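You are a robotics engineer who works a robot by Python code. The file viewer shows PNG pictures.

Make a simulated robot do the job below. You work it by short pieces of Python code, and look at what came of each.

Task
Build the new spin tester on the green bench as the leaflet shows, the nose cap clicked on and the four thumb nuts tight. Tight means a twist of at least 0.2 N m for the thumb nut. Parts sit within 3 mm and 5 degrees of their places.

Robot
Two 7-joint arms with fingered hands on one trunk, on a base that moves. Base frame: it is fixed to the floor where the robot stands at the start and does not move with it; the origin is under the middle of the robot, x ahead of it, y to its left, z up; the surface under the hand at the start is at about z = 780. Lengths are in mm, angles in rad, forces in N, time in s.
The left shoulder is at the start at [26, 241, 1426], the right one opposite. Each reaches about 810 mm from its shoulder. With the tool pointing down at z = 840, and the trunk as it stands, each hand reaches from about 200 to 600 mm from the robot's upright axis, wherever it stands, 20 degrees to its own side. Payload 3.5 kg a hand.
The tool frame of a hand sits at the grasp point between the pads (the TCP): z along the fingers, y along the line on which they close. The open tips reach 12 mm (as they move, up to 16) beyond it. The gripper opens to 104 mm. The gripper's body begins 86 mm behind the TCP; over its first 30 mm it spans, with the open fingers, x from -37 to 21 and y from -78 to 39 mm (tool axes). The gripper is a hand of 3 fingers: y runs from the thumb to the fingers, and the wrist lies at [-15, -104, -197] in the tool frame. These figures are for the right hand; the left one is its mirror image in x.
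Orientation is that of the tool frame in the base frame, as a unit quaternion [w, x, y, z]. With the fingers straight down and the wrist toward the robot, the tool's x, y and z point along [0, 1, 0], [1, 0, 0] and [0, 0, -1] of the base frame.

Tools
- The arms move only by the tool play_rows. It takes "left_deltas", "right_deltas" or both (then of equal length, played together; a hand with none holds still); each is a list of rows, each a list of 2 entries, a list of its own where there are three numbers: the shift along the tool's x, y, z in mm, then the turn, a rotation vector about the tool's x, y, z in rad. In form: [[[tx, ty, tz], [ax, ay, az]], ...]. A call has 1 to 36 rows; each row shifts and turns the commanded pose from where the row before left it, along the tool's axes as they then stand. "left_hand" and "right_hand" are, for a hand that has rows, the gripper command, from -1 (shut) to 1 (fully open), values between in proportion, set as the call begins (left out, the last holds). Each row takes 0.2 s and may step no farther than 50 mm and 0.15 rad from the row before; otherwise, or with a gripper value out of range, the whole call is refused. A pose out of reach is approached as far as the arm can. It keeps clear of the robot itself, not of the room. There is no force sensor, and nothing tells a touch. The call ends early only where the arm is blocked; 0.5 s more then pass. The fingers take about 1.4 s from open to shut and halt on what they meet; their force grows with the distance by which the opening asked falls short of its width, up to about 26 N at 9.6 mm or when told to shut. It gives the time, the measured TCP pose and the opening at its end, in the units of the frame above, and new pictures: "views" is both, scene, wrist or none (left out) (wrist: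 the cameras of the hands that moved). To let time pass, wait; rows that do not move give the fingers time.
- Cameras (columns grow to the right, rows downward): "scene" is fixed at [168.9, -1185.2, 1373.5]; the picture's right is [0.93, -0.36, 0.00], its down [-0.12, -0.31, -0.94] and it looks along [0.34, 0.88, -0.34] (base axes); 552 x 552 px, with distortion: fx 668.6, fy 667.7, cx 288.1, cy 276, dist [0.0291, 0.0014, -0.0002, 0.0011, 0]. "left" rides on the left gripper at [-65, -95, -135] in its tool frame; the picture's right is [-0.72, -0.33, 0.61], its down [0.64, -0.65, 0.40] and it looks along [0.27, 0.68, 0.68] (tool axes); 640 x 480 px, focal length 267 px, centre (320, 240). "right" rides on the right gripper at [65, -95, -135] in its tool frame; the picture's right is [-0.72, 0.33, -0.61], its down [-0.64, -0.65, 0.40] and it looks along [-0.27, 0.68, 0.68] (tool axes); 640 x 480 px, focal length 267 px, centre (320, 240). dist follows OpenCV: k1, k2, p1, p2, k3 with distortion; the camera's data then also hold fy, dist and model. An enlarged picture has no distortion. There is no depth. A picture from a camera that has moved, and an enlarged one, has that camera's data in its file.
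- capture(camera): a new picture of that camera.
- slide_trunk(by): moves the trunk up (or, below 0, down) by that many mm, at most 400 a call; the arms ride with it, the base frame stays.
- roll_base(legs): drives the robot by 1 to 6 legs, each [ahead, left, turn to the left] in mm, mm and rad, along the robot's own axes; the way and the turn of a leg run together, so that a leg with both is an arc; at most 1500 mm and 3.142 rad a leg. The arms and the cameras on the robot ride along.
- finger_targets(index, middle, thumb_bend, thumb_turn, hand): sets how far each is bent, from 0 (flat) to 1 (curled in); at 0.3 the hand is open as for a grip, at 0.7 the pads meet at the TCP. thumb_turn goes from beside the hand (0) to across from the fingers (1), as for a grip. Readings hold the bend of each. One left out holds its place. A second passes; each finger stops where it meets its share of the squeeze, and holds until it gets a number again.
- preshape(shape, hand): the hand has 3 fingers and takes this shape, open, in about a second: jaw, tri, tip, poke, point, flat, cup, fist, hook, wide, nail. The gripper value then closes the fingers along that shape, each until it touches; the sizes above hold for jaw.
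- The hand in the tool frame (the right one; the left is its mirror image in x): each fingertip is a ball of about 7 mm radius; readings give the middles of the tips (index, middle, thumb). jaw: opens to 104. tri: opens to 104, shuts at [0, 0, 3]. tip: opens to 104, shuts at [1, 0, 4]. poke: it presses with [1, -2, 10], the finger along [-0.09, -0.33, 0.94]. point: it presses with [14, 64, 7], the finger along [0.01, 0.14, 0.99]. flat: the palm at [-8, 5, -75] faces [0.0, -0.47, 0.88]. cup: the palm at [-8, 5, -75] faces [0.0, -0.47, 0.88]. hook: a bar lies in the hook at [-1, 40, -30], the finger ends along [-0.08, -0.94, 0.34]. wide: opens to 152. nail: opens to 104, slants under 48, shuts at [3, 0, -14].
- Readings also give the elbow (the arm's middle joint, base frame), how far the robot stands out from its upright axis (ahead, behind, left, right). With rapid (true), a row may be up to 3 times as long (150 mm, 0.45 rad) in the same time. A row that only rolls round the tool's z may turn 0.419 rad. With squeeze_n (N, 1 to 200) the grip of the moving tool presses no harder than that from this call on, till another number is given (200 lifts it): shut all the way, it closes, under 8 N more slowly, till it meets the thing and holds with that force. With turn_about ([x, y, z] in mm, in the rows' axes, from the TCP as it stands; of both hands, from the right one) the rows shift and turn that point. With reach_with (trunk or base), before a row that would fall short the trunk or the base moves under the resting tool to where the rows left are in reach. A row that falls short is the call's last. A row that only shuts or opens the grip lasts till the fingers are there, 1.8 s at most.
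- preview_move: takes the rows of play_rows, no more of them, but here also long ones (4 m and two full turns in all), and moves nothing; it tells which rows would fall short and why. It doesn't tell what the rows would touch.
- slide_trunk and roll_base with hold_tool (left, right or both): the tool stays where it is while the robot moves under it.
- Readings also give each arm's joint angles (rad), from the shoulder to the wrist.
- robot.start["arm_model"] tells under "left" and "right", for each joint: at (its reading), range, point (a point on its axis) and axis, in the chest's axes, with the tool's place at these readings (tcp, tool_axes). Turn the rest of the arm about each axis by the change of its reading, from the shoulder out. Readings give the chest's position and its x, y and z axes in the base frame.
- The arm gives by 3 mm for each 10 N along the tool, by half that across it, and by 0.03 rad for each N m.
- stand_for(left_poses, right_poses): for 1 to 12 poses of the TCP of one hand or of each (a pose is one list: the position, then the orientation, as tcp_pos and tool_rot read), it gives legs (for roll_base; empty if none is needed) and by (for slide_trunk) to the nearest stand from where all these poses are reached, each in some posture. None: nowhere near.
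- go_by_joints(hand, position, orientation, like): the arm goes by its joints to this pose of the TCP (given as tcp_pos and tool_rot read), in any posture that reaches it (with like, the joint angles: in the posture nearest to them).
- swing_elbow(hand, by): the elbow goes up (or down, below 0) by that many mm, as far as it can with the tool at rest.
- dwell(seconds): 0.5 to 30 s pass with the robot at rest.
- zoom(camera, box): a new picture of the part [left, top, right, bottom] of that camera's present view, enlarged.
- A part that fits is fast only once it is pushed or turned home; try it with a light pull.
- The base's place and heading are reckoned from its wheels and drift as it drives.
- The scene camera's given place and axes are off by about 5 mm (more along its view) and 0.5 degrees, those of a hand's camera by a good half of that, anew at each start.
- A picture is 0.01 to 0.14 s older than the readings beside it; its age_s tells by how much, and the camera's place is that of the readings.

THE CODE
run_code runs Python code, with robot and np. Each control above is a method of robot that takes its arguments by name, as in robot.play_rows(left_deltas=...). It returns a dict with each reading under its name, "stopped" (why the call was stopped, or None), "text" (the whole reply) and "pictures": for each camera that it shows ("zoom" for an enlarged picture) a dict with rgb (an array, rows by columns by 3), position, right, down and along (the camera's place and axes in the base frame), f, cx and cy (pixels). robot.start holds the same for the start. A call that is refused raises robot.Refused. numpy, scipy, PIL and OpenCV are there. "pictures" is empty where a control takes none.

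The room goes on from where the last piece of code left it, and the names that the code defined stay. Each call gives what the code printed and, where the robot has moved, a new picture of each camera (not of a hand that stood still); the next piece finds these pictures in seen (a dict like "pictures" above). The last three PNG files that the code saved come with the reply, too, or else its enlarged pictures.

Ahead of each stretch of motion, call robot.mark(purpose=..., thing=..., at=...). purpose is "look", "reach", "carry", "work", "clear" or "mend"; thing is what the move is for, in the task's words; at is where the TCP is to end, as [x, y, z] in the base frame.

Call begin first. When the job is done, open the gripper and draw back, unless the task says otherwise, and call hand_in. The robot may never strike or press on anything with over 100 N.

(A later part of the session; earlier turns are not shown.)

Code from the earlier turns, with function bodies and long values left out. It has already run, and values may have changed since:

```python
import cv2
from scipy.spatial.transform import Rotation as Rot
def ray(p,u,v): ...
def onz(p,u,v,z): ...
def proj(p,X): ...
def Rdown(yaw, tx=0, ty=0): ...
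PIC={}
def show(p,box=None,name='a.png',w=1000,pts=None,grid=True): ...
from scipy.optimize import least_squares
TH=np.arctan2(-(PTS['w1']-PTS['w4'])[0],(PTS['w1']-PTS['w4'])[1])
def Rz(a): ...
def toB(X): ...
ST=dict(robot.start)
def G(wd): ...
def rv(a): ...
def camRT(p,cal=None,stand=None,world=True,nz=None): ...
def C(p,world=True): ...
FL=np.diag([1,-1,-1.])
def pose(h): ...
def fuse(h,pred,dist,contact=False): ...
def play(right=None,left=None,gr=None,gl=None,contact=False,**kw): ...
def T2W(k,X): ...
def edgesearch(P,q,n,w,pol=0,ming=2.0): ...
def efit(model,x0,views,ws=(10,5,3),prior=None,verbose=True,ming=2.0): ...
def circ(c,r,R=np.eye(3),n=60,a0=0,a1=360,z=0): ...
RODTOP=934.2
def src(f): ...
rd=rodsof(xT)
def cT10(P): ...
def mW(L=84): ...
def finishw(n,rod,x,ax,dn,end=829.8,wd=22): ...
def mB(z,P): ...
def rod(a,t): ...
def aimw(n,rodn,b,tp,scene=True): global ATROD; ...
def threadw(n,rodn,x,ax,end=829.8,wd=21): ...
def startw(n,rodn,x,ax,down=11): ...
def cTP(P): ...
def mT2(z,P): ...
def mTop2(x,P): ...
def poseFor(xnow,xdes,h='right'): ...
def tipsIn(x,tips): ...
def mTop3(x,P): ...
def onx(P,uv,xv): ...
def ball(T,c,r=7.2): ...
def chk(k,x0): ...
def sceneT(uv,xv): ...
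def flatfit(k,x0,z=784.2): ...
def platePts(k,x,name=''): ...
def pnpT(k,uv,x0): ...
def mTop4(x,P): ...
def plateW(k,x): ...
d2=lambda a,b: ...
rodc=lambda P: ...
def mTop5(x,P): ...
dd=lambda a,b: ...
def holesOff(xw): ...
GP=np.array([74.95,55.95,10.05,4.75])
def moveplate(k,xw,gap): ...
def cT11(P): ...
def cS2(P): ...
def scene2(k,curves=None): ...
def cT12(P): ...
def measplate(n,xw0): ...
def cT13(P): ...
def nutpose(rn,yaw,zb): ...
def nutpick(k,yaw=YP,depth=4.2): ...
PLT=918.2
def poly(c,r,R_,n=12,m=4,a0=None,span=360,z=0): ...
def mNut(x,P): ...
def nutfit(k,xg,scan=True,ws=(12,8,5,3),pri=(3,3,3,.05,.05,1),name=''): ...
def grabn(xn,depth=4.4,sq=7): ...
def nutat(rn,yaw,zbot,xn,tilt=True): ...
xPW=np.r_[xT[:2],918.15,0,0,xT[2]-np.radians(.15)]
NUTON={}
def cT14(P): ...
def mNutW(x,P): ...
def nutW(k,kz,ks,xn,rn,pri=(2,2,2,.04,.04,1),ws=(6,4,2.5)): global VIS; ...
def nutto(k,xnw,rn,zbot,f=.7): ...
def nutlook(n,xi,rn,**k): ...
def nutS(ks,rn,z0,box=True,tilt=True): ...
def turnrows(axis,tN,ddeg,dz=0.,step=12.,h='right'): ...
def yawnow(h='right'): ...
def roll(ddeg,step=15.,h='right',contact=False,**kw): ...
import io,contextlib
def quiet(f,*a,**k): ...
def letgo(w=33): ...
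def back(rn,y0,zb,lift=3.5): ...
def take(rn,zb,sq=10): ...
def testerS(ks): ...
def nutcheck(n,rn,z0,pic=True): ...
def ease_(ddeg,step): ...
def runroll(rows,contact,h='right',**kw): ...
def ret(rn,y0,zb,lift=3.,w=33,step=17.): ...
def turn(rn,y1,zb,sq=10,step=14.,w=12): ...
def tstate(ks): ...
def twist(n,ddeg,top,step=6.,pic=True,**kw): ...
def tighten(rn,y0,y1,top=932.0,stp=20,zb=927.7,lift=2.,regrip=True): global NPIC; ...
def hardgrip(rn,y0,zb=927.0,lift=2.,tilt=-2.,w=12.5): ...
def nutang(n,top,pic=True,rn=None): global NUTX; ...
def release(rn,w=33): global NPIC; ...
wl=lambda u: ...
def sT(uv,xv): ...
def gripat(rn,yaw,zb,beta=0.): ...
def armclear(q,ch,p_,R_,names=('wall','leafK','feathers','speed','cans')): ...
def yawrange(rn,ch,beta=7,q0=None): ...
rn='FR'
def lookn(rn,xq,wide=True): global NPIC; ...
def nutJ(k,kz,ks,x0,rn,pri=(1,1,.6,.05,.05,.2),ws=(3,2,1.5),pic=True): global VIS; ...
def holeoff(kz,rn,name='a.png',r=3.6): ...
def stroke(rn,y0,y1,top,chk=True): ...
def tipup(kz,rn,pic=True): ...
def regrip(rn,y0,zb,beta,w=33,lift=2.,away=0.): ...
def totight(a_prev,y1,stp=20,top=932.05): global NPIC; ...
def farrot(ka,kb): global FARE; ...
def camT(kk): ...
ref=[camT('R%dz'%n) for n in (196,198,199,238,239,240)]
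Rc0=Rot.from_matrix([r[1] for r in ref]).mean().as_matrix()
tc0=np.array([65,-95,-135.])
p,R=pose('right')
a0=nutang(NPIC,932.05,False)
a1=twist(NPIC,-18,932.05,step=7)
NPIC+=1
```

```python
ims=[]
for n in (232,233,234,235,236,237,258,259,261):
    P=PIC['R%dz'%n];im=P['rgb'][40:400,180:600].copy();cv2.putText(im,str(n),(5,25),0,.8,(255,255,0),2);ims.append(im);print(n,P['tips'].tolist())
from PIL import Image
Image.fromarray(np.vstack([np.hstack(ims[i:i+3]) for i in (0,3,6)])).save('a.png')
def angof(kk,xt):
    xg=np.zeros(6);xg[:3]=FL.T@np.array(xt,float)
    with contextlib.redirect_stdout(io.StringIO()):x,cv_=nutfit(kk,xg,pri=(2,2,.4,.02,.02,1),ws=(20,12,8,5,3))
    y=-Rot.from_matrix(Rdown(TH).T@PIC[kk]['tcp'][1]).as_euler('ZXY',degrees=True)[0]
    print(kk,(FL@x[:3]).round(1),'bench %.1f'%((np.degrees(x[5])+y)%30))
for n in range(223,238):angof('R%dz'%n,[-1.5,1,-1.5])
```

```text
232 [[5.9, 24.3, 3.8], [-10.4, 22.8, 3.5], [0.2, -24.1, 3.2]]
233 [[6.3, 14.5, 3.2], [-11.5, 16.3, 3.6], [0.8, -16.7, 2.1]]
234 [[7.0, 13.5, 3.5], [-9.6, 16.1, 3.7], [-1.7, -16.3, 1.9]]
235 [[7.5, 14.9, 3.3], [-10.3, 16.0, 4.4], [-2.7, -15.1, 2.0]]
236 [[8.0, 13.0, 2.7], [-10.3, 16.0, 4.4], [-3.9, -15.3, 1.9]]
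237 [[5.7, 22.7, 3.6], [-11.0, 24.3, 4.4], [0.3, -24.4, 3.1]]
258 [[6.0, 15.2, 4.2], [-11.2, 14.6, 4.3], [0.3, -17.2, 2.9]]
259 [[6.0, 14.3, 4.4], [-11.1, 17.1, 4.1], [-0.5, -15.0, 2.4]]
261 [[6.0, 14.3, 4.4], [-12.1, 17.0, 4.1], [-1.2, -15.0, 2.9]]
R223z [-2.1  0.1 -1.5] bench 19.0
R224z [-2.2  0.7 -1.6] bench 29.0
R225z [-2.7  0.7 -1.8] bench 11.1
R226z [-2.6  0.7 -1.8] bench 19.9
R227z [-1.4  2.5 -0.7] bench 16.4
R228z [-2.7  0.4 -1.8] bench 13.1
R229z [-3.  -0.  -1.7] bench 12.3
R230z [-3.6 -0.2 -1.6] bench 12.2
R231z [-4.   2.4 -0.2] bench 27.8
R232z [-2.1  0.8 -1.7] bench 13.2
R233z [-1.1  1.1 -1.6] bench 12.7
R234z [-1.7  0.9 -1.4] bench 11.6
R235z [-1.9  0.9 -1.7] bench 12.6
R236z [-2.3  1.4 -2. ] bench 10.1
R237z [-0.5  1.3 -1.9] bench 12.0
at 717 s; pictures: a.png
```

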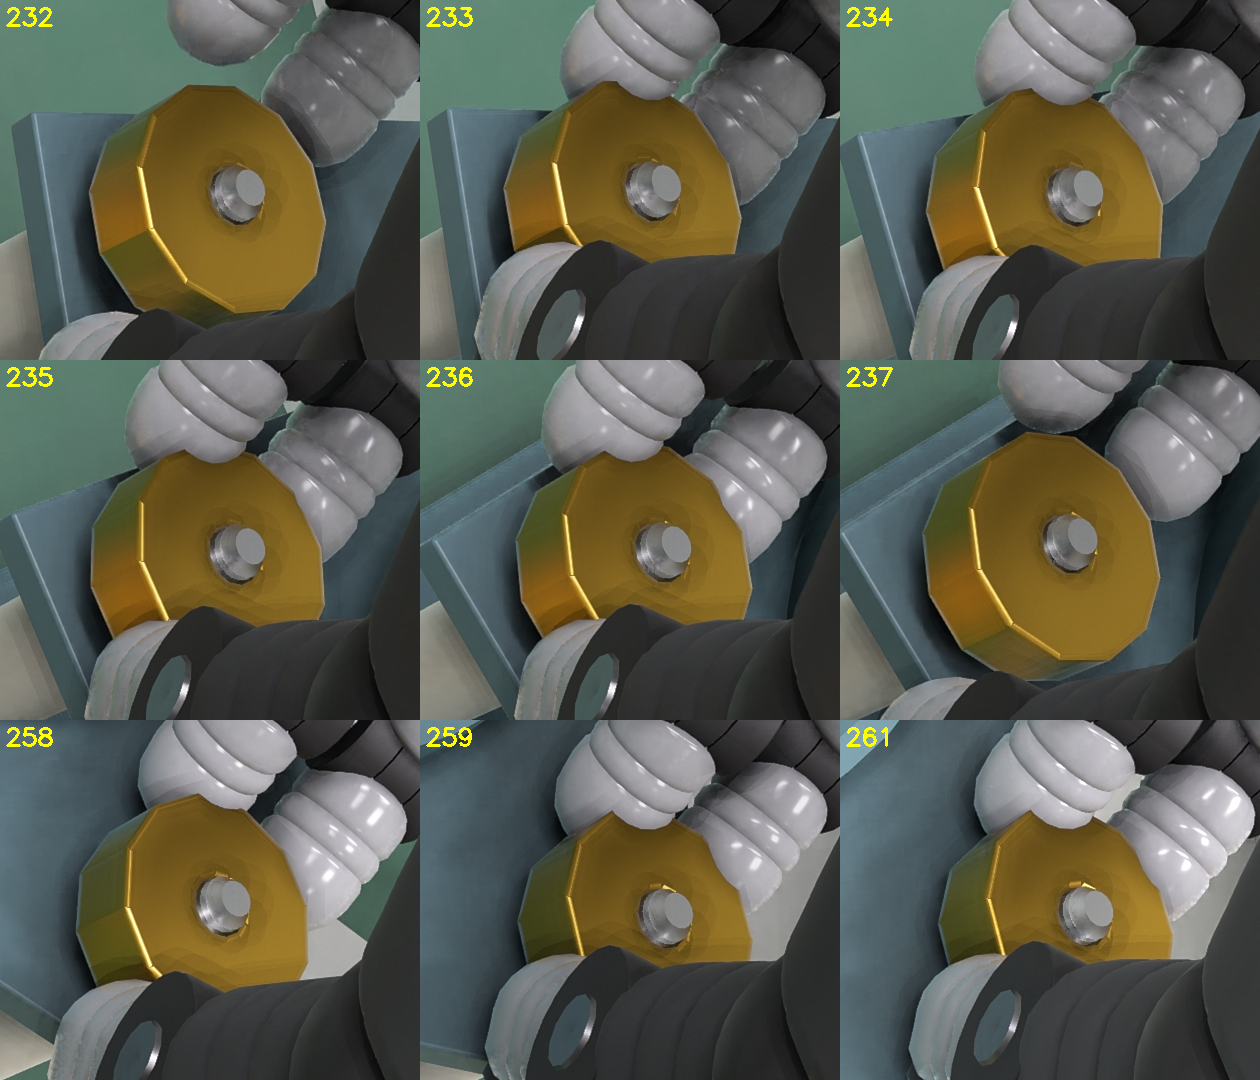

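```python
TN=np.array([-1.1,0.9,0.])
ps=regrip(rn,-25,926.9,-2.,lift=0)
ps+=[gripat(rn,-28,926.8,-2.),gripat(rn,-32,926.8,-2.),gripat(rn,-33.5,926.8,-2.)]
play(right=ps,gr=G(33))
a0=nutang(NPIC,932.05);NPIC+=1
```

```text
right meas-cmd [ 0.3 -0.8 -0.2] [ 0.17 -0.26 -0.18]
right t 720.4 tcp [631.57 752.88 929.95] benchW [780.3 619.5 929.9] yaw/tilt [-33.65  -2.14   0.2 ] w 33.3 q [0.49, 0.867, -0.525, 1.625, 0.274, -1.475, 1.388] elbowB [ 469.  476. 1128.] tips [[5.9, 23.7, 3.7], [-11.3, 24.5, 4.1], [-0.2, -25.1, 2.9]]
  nut in tool [ 0.1  0.1 -2.4] angle in hand 24.4 on bench 20.7 hand lag -0.04 give in tool [-0.2  0.2  0.1]
a.png origin 0 0 scale 1.25
at 720 s; pictures: scene, right, a.png
```

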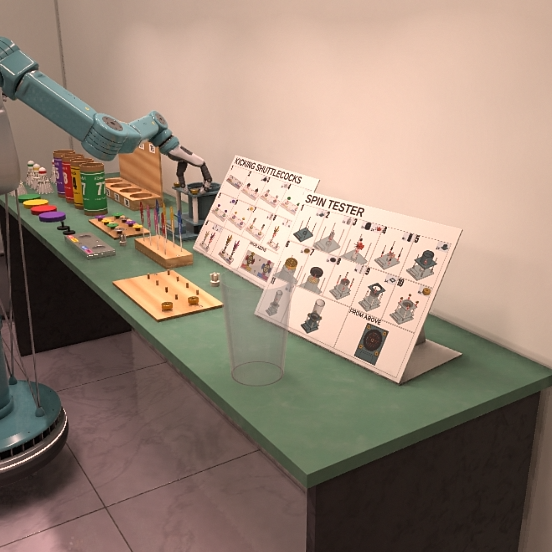

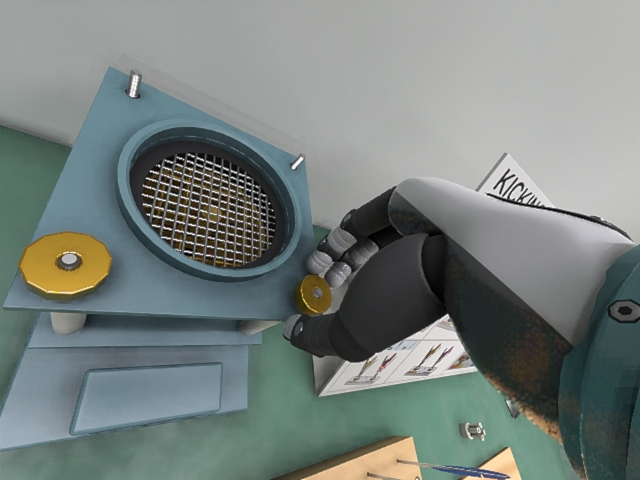

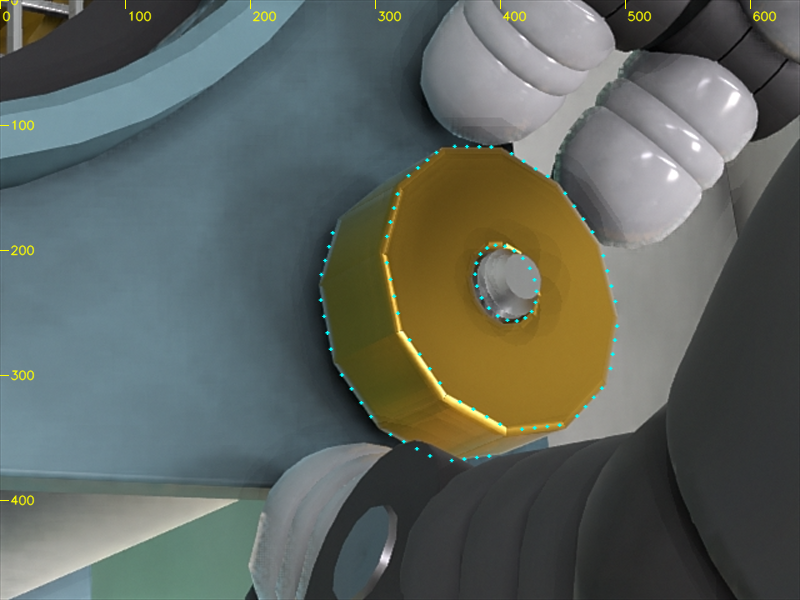

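```python
runroll([([0.6,-0.4,0],[0,0,0])],True);TN=np.array([-0.9,0.9,0.])
runroll([([0,0,0],[0,0,0])],True,right_hand=-1.,squeeze_n=200);print(ST['right_width'],ST['right_fingertips'])
a0=nutang(NPIC,932.05,False);NPIC+=1
a1=twist(NPIC,-9,932.05,pic=False);NPIC+=1;print((a0-a1+5)%30-5)
a2=twist(NPIC,-9,932.05);NPIC+=1;print((a1-a2+5)%30-5)
```

```text
17.4 [[7.1, 10.7, 3.2], [-10.7, 13.9, 3.7], [0.8, -14.2, 2.1]]
  nut in tool [-2.   1.  -1.2] angle in hand 23.3 on bench 19.9 hand lag 0.24 give in tool [0.8 0.5 0.5]
 yaw -42.7 e [2.3 2.1 0.5] er [ 0.06 -0.2   0.44] w 13.6 [[4.2, 11.0, 2.8], [-9.5, 14.6, 3.7], [-1.8, -14.0, 1.8]]
  nut in tool [-3.3 -0.3 -2.5] angle in hand 2.4 on bench 20.2 hand lag 0.43 give in tool [ 3.   1.  -0.4]
  tester [0.45, 0.27]
-0.30201905463277257
 yaw -51.7 e [3.3 1.8 0.7] er [ 0.16 -0.4   0.88] w 13.5 [[2.5, 9.7, 2.1], [-9.5, 14.6, 3.7], [-2.3, -14.4, 2.7]]
  nut in tool [-4.8 -0.1 -2.5] angle in hand 5.4 on bench 14.6 hand lag 0.86 give in tool [ 3.5  1.4 -0.6]
a.png origin 0 0 scale 1.25
  tester [0.45, 0.23]
5.552269061887593
at 724 s; pictures: scene, right, a.png
```

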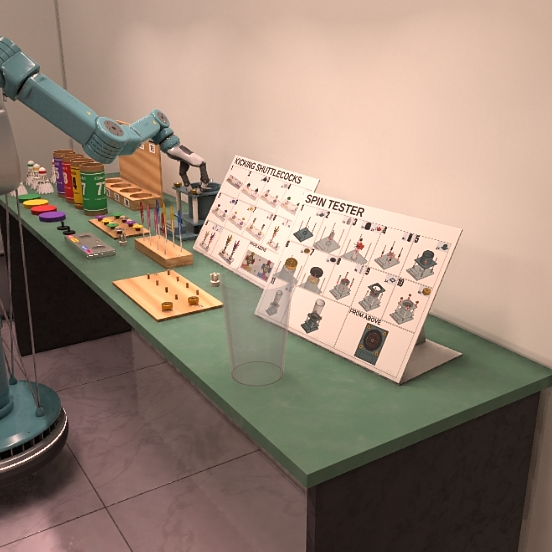

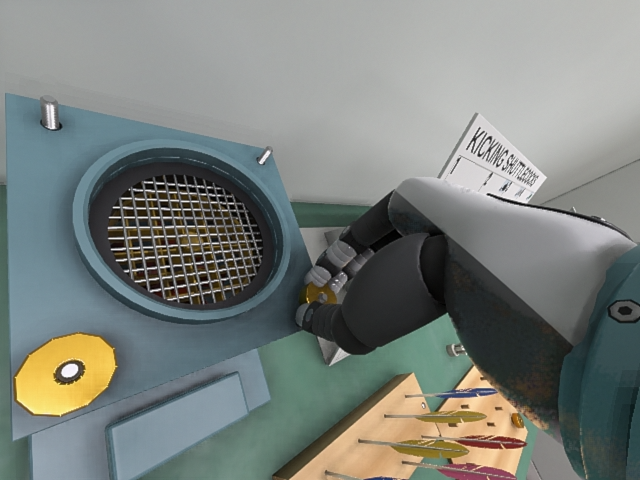

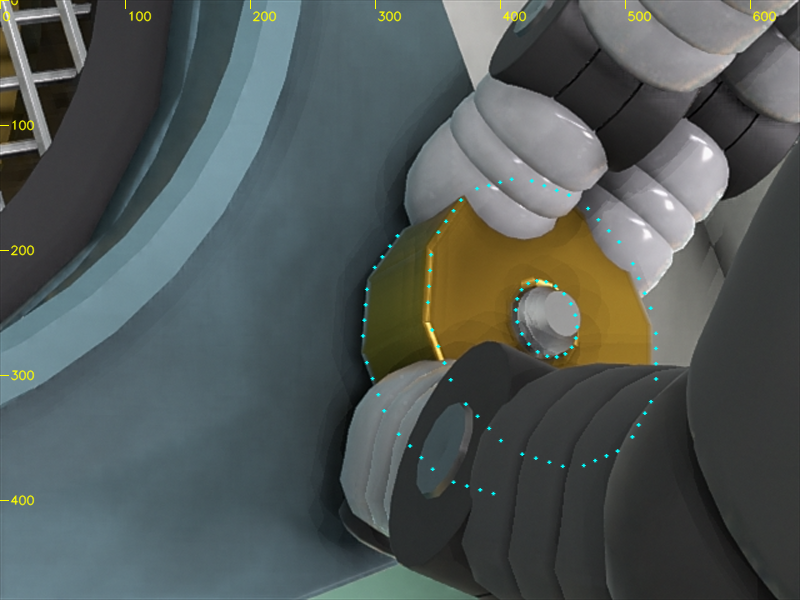

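```python
def farrot(ka,kb,pic=False):
    A,B_=PIC[ka],PIC[kb];ga,gb=[cv2.cvtColor(x['rgb'],cv2.COLOR_RGB2GRAY) for x in (A,B_)]
    def prep(g):
        g=g.astype(np.float32);g=cv2.GaussianBlur(g,(0,0),1.2);m=cv2.GaussianBlur(g,(0,0),12);return np.clip(128+200*(g-m)/(m+20),0,255).astype(np.uint8)
    ga,gb=prep(ga),prep(gb);H,W=ga.shape;mask=np.full(ga.shape,255,np.uint8);s=W/640
    cv2.fillPoly(mask,[np.int32(np.array([[275,345],[300,235],[385,170],[470,170],[640,225],[640,480],[555,480],[440,345],[360,380]])*s)],0)
    for x in range(640,W,640):mask[:,x-25:x+25]=0
    for y in range(480,H,480):mask[y-25:y+25]=0
    P=C(ka);cv2.fillPoly(mask,[np.int32(proj(P,circ(xPW[:3]+[0,0,5],50,np.eye(3),30)))],0)
    pts=cv2.goodFeaturesToTrack(ga,500,.02,14,mask=mask,blockSize=9);X=[]
    for u in pts[:,0]+.5:
        x=onz(P,u[0],u[1],PLT);xb=toB(x)
        if not(abs(xb[0]-840)<76 and abs(xb[1]-679)<76):
            x=onz(P,u[0],u[1],795.);xb=toB(x)
            if xb[0]>955 or (x-P['position'])@P['along']<0:
                o,d=ray(P,u[0],u[1]);uu=np.array([np.cos(TH),np.sin(TH),0]);x=o+d*(957-toB(o)[0])/(d@uu)
        X.append(x)
    X=np.array(X);c0=P['position'];RA,RB_,RP=[np.stack([Z_['right'],Z_['down'],Z_['along']],1) for Z_ in (A,B_,P)]
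    Pb=dict(P);Rn=RP@RA.T@RB_;Pb.update(position=c0+RP@RA.T@(np.array(B_['position'])-A['position']),right=Rn[:,0],down=Rn[:,1],along=Rn[:,2])
    q0=(proj(Pb,X)-.5).astype(np.float32)[:,None]
    q,st,er=cv2.calcOpticalFlowPyrLK(ga,gb,pts,q0.copy(),winSize=(31,31),maxLevel=3,flags=cv2.OPTFLOW_USE_INITIAL_FLOW);ok=(st[:,0]==1)&(er[:,0]<18);X=X[ok];Bq=q[ok,0]+.5
    t0=T2W(ka,np.zeros(3));d0=np.linalg.norm(X-c0,axis=1);un=(X-c0)/d0[:,None]
    def f(e):
        g=lambda s_:proj(P,(c0+un*(d0*s_)[:,None]-t0-e[:3])@rv(e[3:])+t0)
        r=g(1.)-Bq;J=(g(1.08)-g(1.));k_=(r*J).sum(1)/((J*J).sum(1)+.3**2);return np.c_[r-J*k_[:,None],k_*.3].ravel()
    s_=least_squares(f,np.r_[Pb['position']-c0,0,0,0],loss='cauchy',f_scale=.7,x_scale='jac');e=s_.x
    print('  moved',e[:3].round(2),'turned',np.degrees(e[3:]).round(3),'inl',int((np.abs(s_.fun.reshape(-1,3)).max(1)<1).sum()),'/',len(X),len(pts));return np.degrees(e[5])
farrot('L1','U1')
PIC['Lold'],PIC['Uold']=PIC['L1'],PIC['U1']
robot.mark(purpose='clear',thing='thumb nut',at=[float(v) for v in pose('right')[0]+[0,0,30]])
release(rn);print(ST['right_fingertips'],ST['right_width'])
```

```text
moved [-2.22 -5.9  -0.23] turned [-0.11  0.23 -2.05] inl 63 / 77 149
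[-3.01 -2.83 -1.18] [-0.34  0.4  -0.42]
  moved [-5.21 -6.28 -2.03] turned [-0.26  0.28 -0.43] inl 94 / 180 188
twist about 0.25 N m
  nut in tool [-0.   0.8 -2.4] angle in hand 6.1 on bench 14.9 hand lag 0.46 give in tool [-0.6  0.8  0.5]
a.png origin 0 0 scale 1.25
[[4.0, 24.1, 4.8], [-11.1, 24.0, 3.9], [-0.2, -23.7, 2.9]] 33.3
at 726 s; pictures: scene, right, a.png
```

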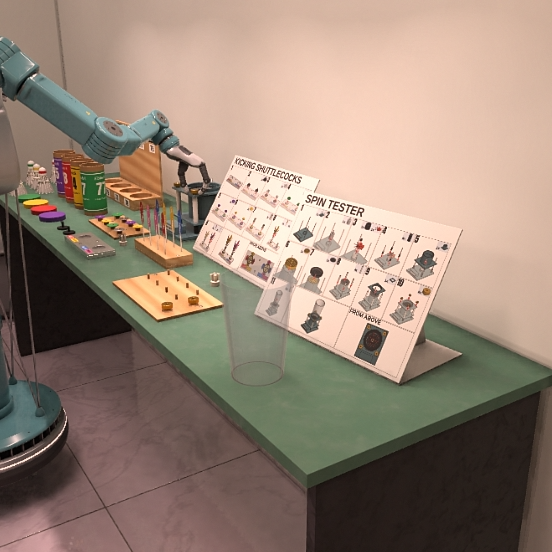

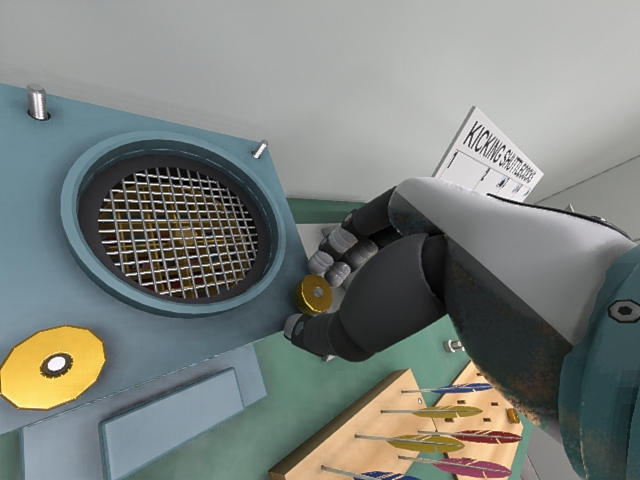

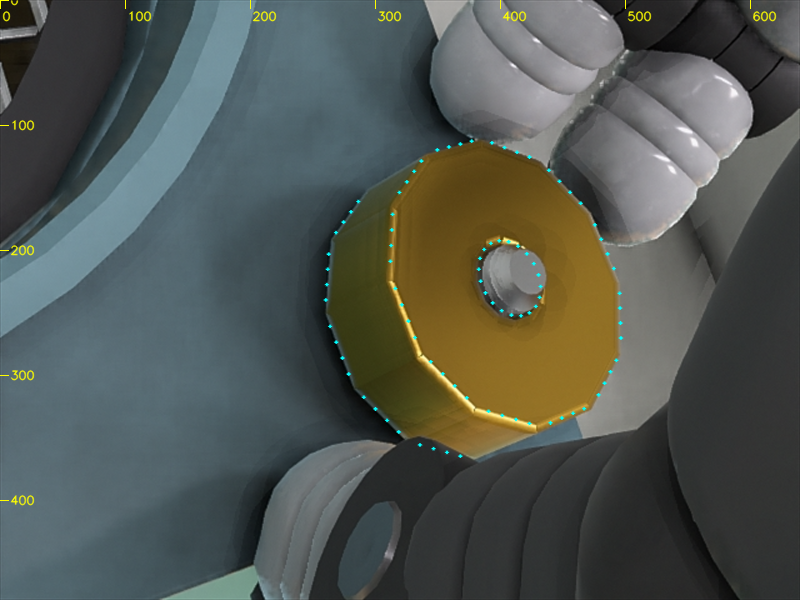

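```python
NUTON['FR']=932.05
def absfit(kk,pic=None):
    P=C(kk);t0=P['position']
    tc=T2W(kk,np.zeros(3))
    def model(e,Q):
        Rn=rv(e[3:]);return [((c-tc-e[:3])@Rn+tc,0) for c in cT14(Q)]
    best=None
    for dz in (-1.5,0,1.5):
        e=efit(model,np.r_[0,0,0,0,0,np.radians(dz)],[P],ws=(30,18,10,5,3),prior=[4,4,4,.03,.03,.03],verbose=False);n=0
        for c,_ in model(e,P):
            q=proj(P,c);t=np.gradient(q,axis=0);nn=np.c_[t[:,1],-t[:,0]];nn/=np.linalg.norm(nn,axis=1)[:,None]+1e-9
            d,ok=edgesearch(P,q,nn,3);n+=int((ok&(np.abs(d)<1)).sum())
        if best is None or n>best[0]:best=(n,e)
    n,e=best;Rw=rv(e[3:])@np.stack([P['right'],P['down'],P['along']],1)
    if pic:show(P,name=pic,w=1200,box=[0,200,1500,1500],pts=[proj(P,c) for c,_ in model(e,P)])
    return tc+e[:3],Rw,n
for a_,b_ in (('Lold','Uold'),('L1','U1')):
    A=absfit(a_,'a.png' if a_=='Lold' else None);B_=absfit(b_,'b.png' if a_=='Lold' else None)
    print(a_,A[2],B_[2],(B_[0]-A[0]).round(2),np.degrees(Rot.from_matrix(B_[1]@A[1].T).as_rotvec()).round(2))
```

```text
a.png origin 0 200 scale 0.8
b.png origin 0 200 scale 0.8
Lold 79 136 [-5.04 -2.38  5.09] [-2.01  1.1  -2.52]
L1 158 125 [-3.71 -3.38 -0.66] [-0.46  0.28 -0.65]
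at 726 s; pictures: a.png, b.png
```

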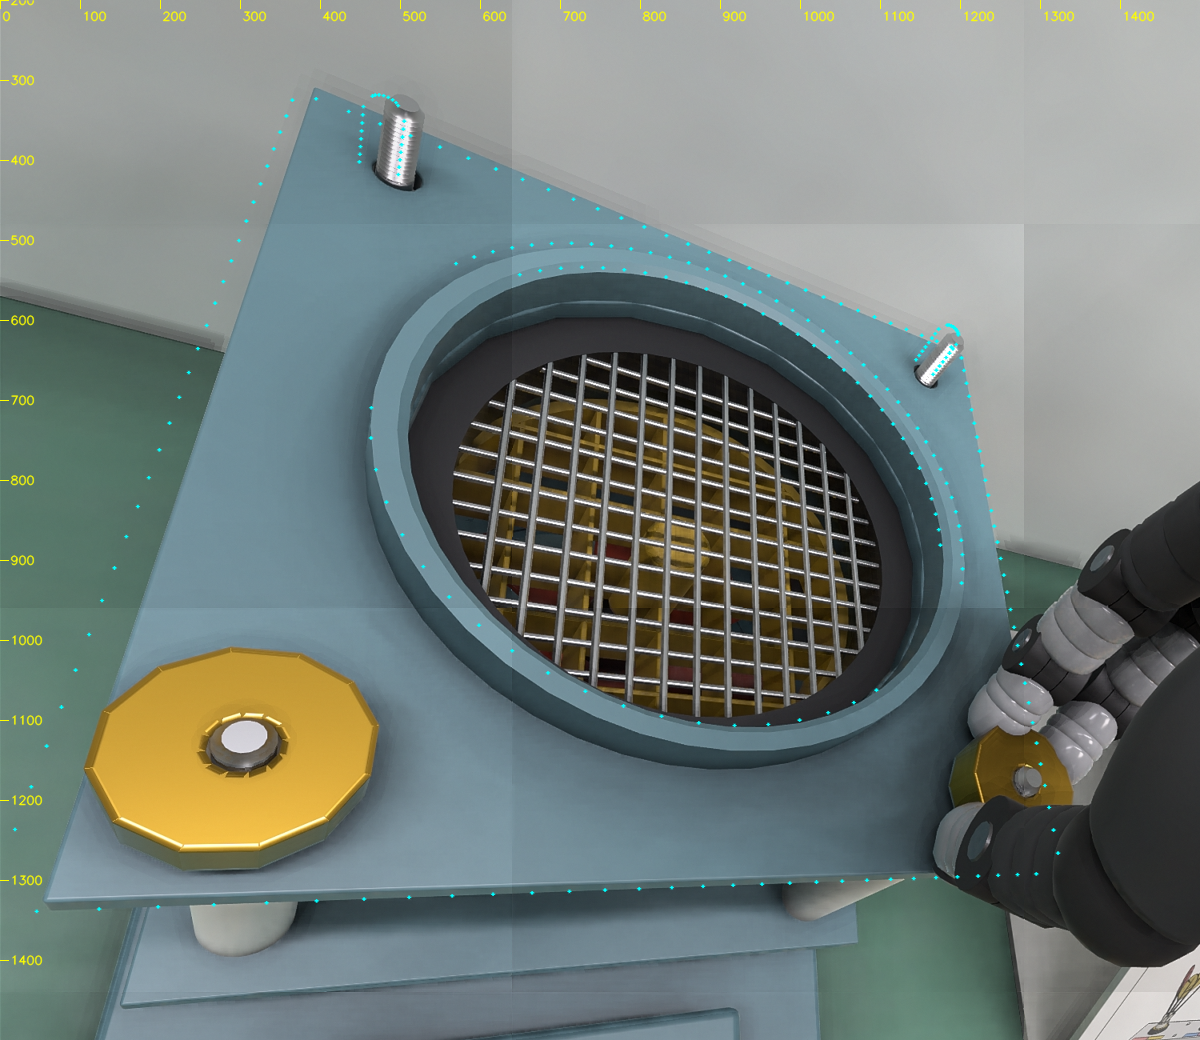

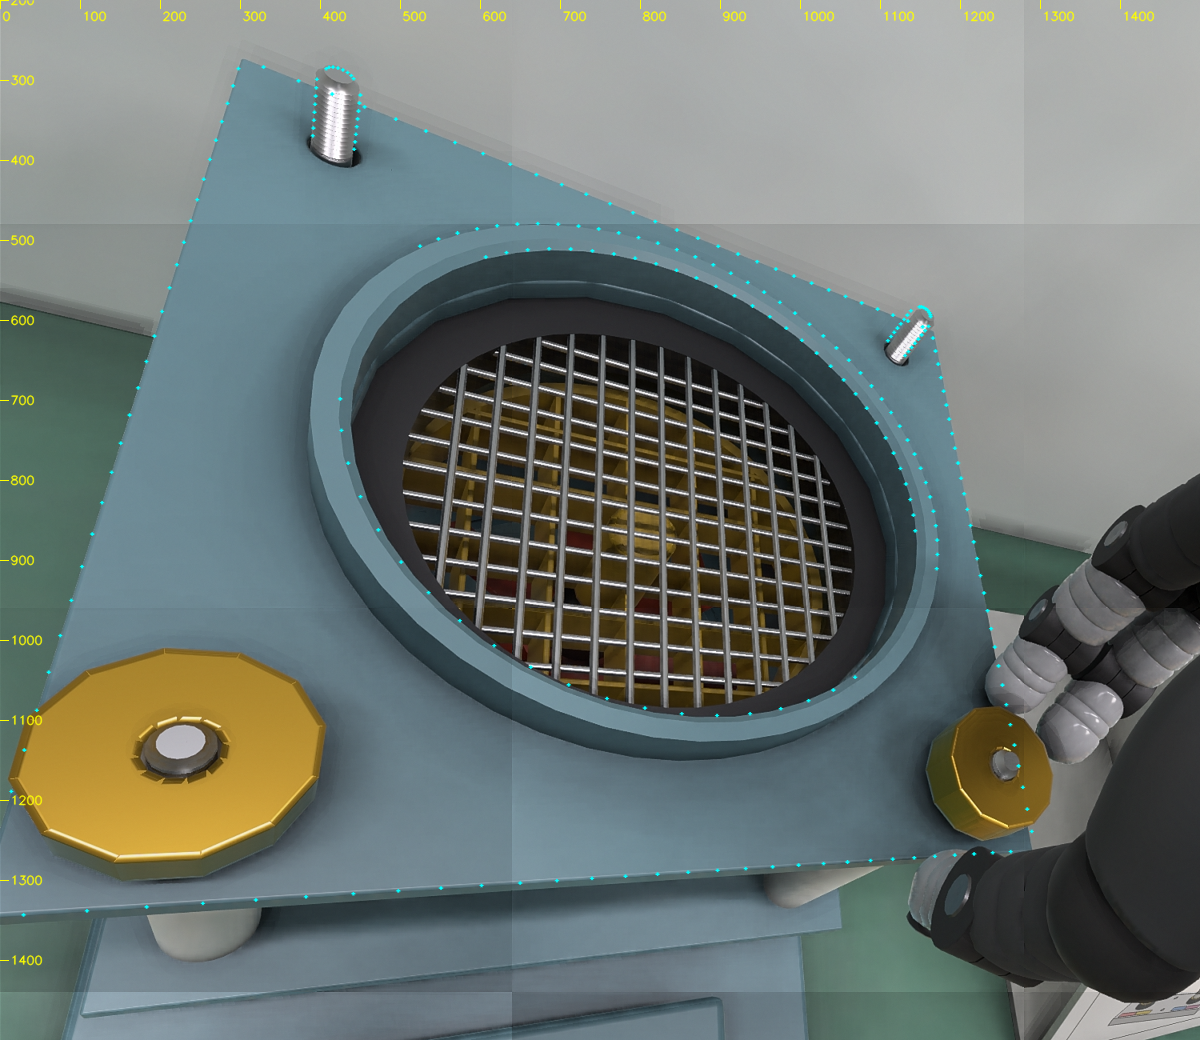

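```python
def pnp(kk,obs):
    P=C(kk);tc=T2W(kk,np.zeros(3));X=np.array([o[0] for o in obs]);q=np.array([o[1] for o in obs],float)
    s=least_squares(lambda e:np.r_[(proj(P,(X-tc-e[:3])@rv(e[3:])+tc)-q).ravel(),e[:3]/5,e[3:]/.03],np.zeros(6),x_scale='jac');e=s.x
    print(kk,'res',s.fun[:-6].round(1));return tc+e[:3],rv(e[3:])@np.stack([P['right'],P['down'],P['along']],1)
tp=lambda k_:np.r_[rd[k_][:2],RODTOP];cn=lambda a,b:xPW[:3]+Rz(xPW[5])@[a*GP[0],b*GP[0],0]
cs={(a,b):cn(a,b) for a in (1,-1) for b in (1,-1)};cb={('B' if toB(c)[0]>840 else 'F')+('L' if toB(c)[1]>679 else 'R'):c for c in cs.values()}
A=pnp('Lold',[(tp('BL'),(504,330)),(tp('BR'),(1191,627)),(tp('FL'),(305,1120)),(tp('FR'),(1289,1177)),(cb['BL'],(392,311))])
B_=pnp('Uold',[(tp('BL'),(421,297)),(tp('BR'),(1153,594)),(tp('FL'),(226,1127)),(tp('FR'),(1259,1155)),(cb['BL'],(302,274))])
print((B_[0]-A[0]).round(2),np.degrees(Rot.from_matrix(B_[1]@A[1].T).as_rotvec()).round(2))
for kk,Rw in (('Lold',A[1]),('Uold',B_[1])):
    P=C(kk);print(kk,np.degrees(Rot.from_matrix(Rw@np.stack([P['right'],P['down'],P['along']],1).T).as_rotvec()).round(2))
```

```text
Lold res [ 2.6  3.   1.8  1.2 -0.9  0.5 -0.3 -2.8 -2.4 -2.3]
Uold res [ 1.3  0.8  2.7  2.  -0.5  0.6 -0.9 -2.9 -1.7 -0.6]
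[-2.48 -5.83  0.41] [ 0.16  0.77 -2.04]
Lold [-0.21 -0.93  2.25]
Uold [-0.06 -0.16  0.21]
at 726 s; pictures: none, as the robot has not moved
```

```python
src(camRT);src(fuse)
for kk in ('L0','R261z','Lold','Uold','R262z','L1','U1'):
    t,Rc=camT(kk);dR=Rc@Rc0.T;R_=PIC[kk]['tcp'][1]
    print(kk,'yaw %.0f'%(-Rot.from_matrix(Rdown(TH).T@R_).as_euler('ZXY',degrees=True)[0]),'give',(t-dR@tc0).round(1),'rot',np.degrees(Rot.from_matrix(dR).as_rotvec()).round(2))
show(C('L1'),name='a.png',w=1200,box=[0,200,1500,1500]);show(C('U1'),name='b.png',w=1200,box=[0,200,1500,1500])
```

```text
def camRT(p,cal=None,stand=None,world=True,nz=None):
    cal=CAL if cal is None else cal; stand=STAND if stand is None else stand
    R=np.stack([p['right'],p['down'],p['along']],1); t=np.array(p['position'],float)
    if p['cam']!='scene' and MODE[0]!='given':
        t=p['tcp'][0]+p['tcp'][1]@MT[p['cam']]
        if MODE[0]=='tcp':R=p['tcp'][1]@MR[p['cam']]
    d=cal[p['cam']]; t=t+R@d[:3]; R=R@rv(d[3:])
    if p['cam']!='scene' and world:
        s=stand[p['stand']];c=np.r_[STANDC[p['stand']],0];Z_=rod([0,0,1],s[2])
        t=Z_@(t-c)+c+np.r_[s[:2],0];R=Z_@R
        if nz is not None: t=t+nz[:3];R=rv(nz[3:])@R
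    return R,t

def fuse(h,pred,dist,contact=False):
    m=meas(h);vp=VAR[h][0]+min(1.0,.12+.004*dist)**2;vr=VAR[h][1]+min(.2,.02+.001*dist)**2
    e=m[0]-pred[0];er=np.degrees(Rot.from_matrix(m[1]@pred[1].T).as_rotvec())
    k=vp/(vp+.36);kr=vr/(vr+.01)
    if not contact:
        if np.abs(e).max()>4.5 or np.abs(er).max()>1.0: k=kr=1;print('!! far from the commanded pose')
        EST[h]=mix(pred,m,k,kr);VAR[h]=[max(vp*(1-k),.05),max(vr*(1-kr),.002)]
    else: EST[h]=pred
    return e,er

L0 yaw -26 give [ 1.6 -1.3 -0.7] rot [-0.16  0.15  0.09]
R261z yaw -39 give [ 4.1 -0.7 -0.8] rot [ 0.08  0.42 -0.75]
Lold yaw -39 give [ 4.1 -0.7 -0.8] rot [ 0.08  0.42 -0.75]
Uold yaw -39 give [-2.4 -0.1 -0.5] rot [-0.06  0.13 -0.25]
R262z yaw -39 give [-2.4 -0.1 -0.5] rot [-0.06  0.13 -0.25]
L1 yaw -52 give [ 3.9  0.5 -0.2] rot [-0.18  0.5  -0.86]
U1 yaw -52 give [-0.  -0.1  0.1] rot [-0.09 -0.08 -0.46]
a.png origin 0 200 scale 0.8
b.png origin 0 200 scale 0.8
at 726 s; pictures: a.png, b.png
```

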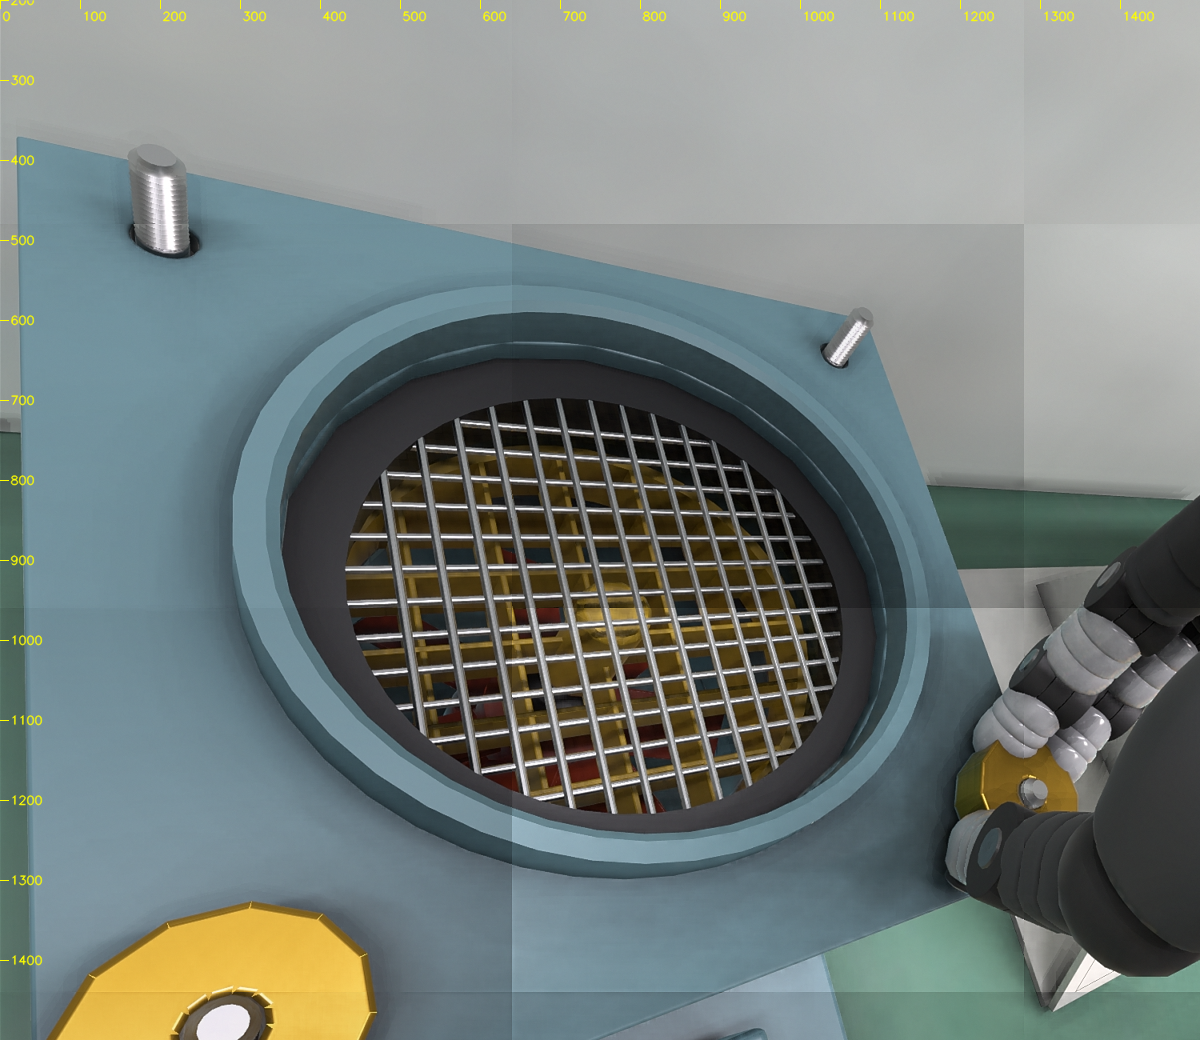

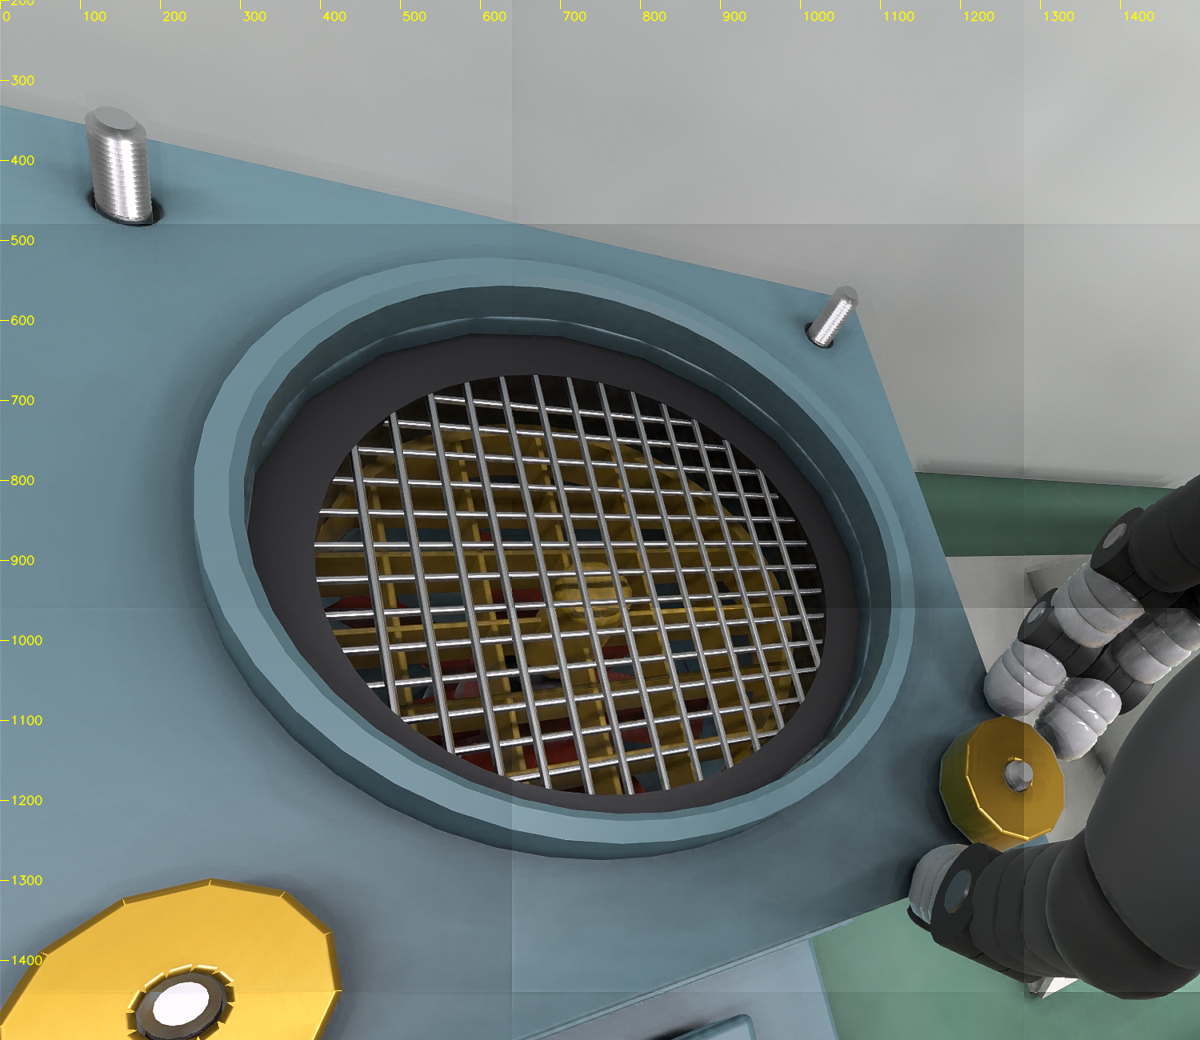

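```python
A2=pnp('L1',[(tp('BL'),(194,393)),(tp('BR'),(1077,592)),(tp('FL'),(279,1478)),(tp('FR'),(1297,1188))])
B2=pnp('U1',[(tp('BL'),(143,348)),(tp('BR'),(1058,564)),(tp('FL'),(226,1454)),(tp('FR'),(1276,1166))])
print((B2[0]-A2[0]).round(2),np.degrees(Rot.from_matrix(B2[1]@A2[1].T).as_rotvec()).round(2))
for kk,Rw in (('L1',A2[1]),('U1',B2[1])):
    P=C(kk);print(kk,np.degrees(Rot.from_matrix(Rw@np.stack([P['right'],P['down'],P['along']],1).T).as_rotvec()).round(2))
print([k_ for k_ in PIC if k_.startswith('S2')][-14:])
a_=PIC['Lold']['rgb'];b_=PIC['Uold']['rgb']
im=np.dstack([cv2.cvtColor(a_,cv2.COLOR_RGB2GRAY),cv2.cvtColor(b_,cv2.COLOR_RGB2GRAY),cv2.cvtColor(b_,cv2.COLOR_RGB2GRAY)]);Image.fromarray(cv2.resize(im,(1280,960),interpolation=cv2.INTER_AREA)).save('a.png')
a_=PIC['S261']['rgb'];b_=PIC['S256']['rgb']
im=np.dstack([cv2.cvtColor(a_,cv2.COLOR_RGB2GRAY),cv2.cvtColor(b_,cv2.COLOR_RGB2GRAY),cv2.cvtColor(b_,cv2.COLOR_RGB2GRAY)]);Image.fromarray(cv2.resize(im,(1000,1000))).save('b.png')
```

```text
L1 res [-0.2 -0.1  1.6  1.4 -0.1  0.5 -0.8 -2.1]
U1 res [-1.4  0.2  2.5  1.6  0.2 -0.5 -0.5 -0.8]
[-3.37 -3.72 -0.21] [-0.08  0.86 -0.45]
L1 [-0.35 -0.57  0.75]
U1 [-0.44  0.29  0.3 ]
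['S241', 'S242', 'S243', 'S244', 'S252', 'S253', 'S254', 'S255', 'S256', 'S259', 'S261', 'S264', 'S267', 'S268']
at 726 s; pictures: a.png, b.png
```

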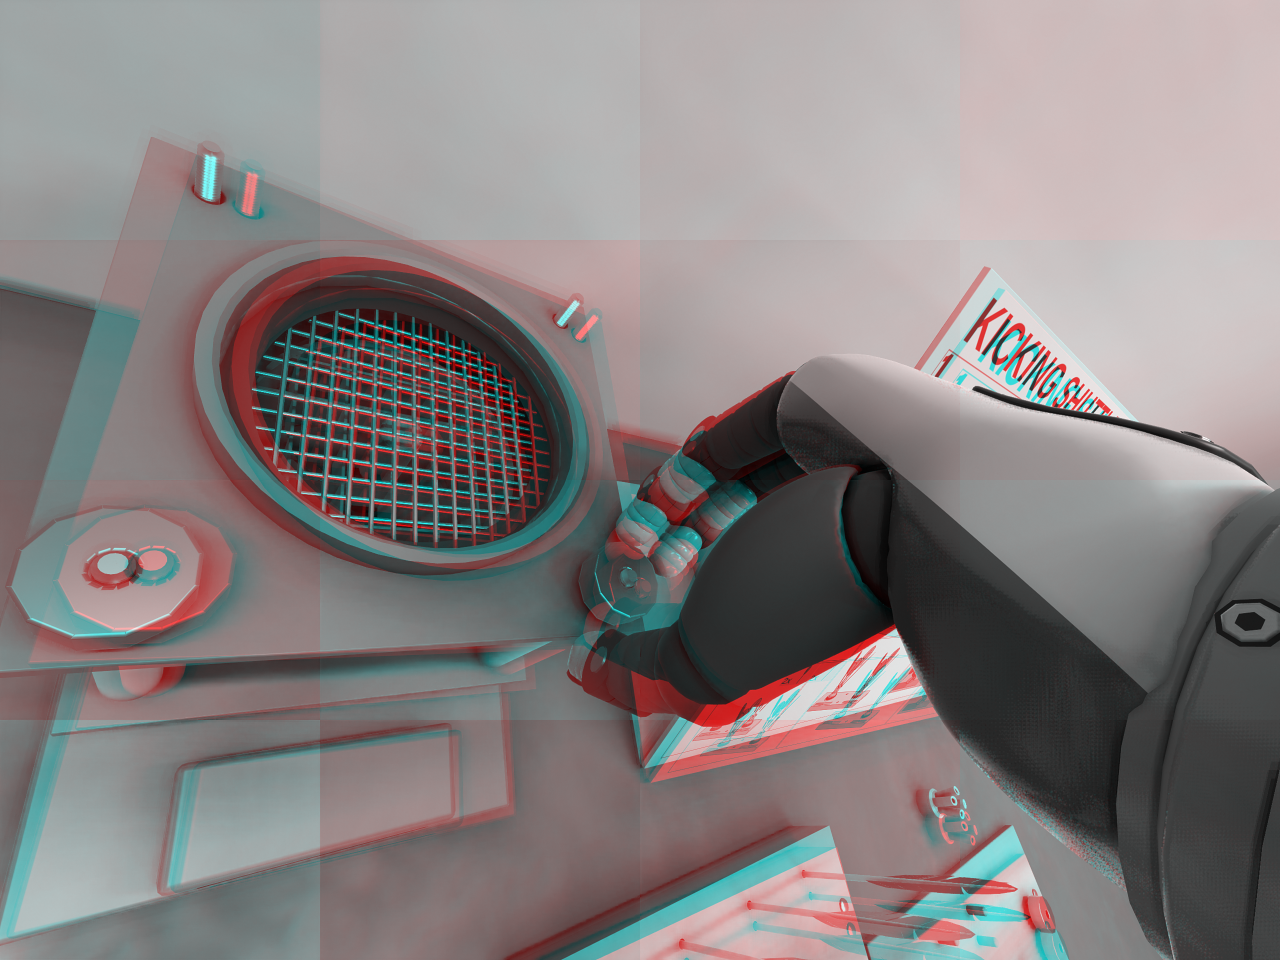

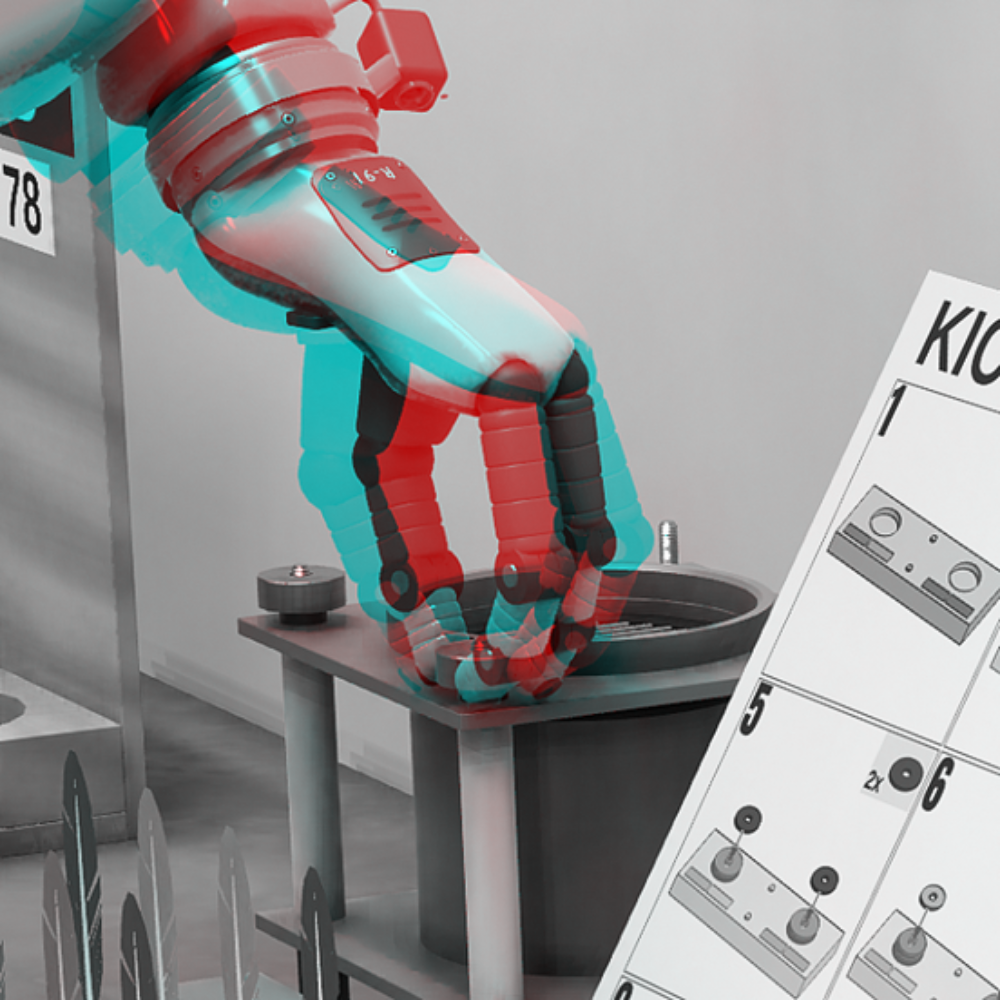

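```python
ims=[]
for n in (252,256,259,261,264,268):
    im=cv2.resize(PIC['S%d'%n]['rgb'][290:410,195:345],None,fx=3,fy=3,interpolation=cv2.INTER_CUBIC);cv2.putText(im,str(n),(5,25),0,.8,(255,255,0),2);ims.append(im)
Image.fromarray(np.vstack([np.hstack(ims[i:i+3]) for i in (0,3)])).save('a.png')
a_=PIC['R261z']['rgb'];b_=cv2.resize(PIC['Lold']['rgb'][255*4:335*4,250*4:356*4],(a_.shape[1],a_.shape[0]))
im=np.dstack([cv2.cvtColor(a_,cv2.COLOR_RGB2GRAY),cv2.cvtColor(b_,cv2.COLOR_RGB2GRAY),cv2.cvtColor(b_,cv2.COLOR_RGB2GRAY)]);Image.fromarray(im).save('b.png')
print({k_:v for k_,v in ST.items() if k_ not in('pictures','text') and ('right' in k_)})
print([ (k_,PIC[k_].get('age_s')) for k_ in ('R261z','Lold','Uold','L1','U1')])
```

```text
{'right_tcp_pos': [632.4, 751.7, 929.0], 'right_tool_rot': [0.014, 0.901, 0.434, 0.013], 'right_width': 33.3, 'right_shape': 'jaw', 'right_bend': [0.57, 0.57, 0.57, 1.0], 'right_fingertips': [[4.0, 24.1, 4.8], [-11.1, 24.0, 3.9], [-0.2, -23.7, 2.9]], 'right_joint angles': [0.564, 0.742, -0.513, 1.522, 0.173, -1.679, 1.567], 'right_elbow': [360.8, 592.2, 1113.0], "right joints allow a turn about the tool's z of": [1.222, -2.793], 'right hand out of reach, approached as far as the arm can': 'row 1'}
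[('R261z', 0.12), ('Lold', 0.12), ('Uold', 0.106), ('L1', 0.129), ('U1', 0.116)]
at 726 s; pictures: a.png, b.png
```

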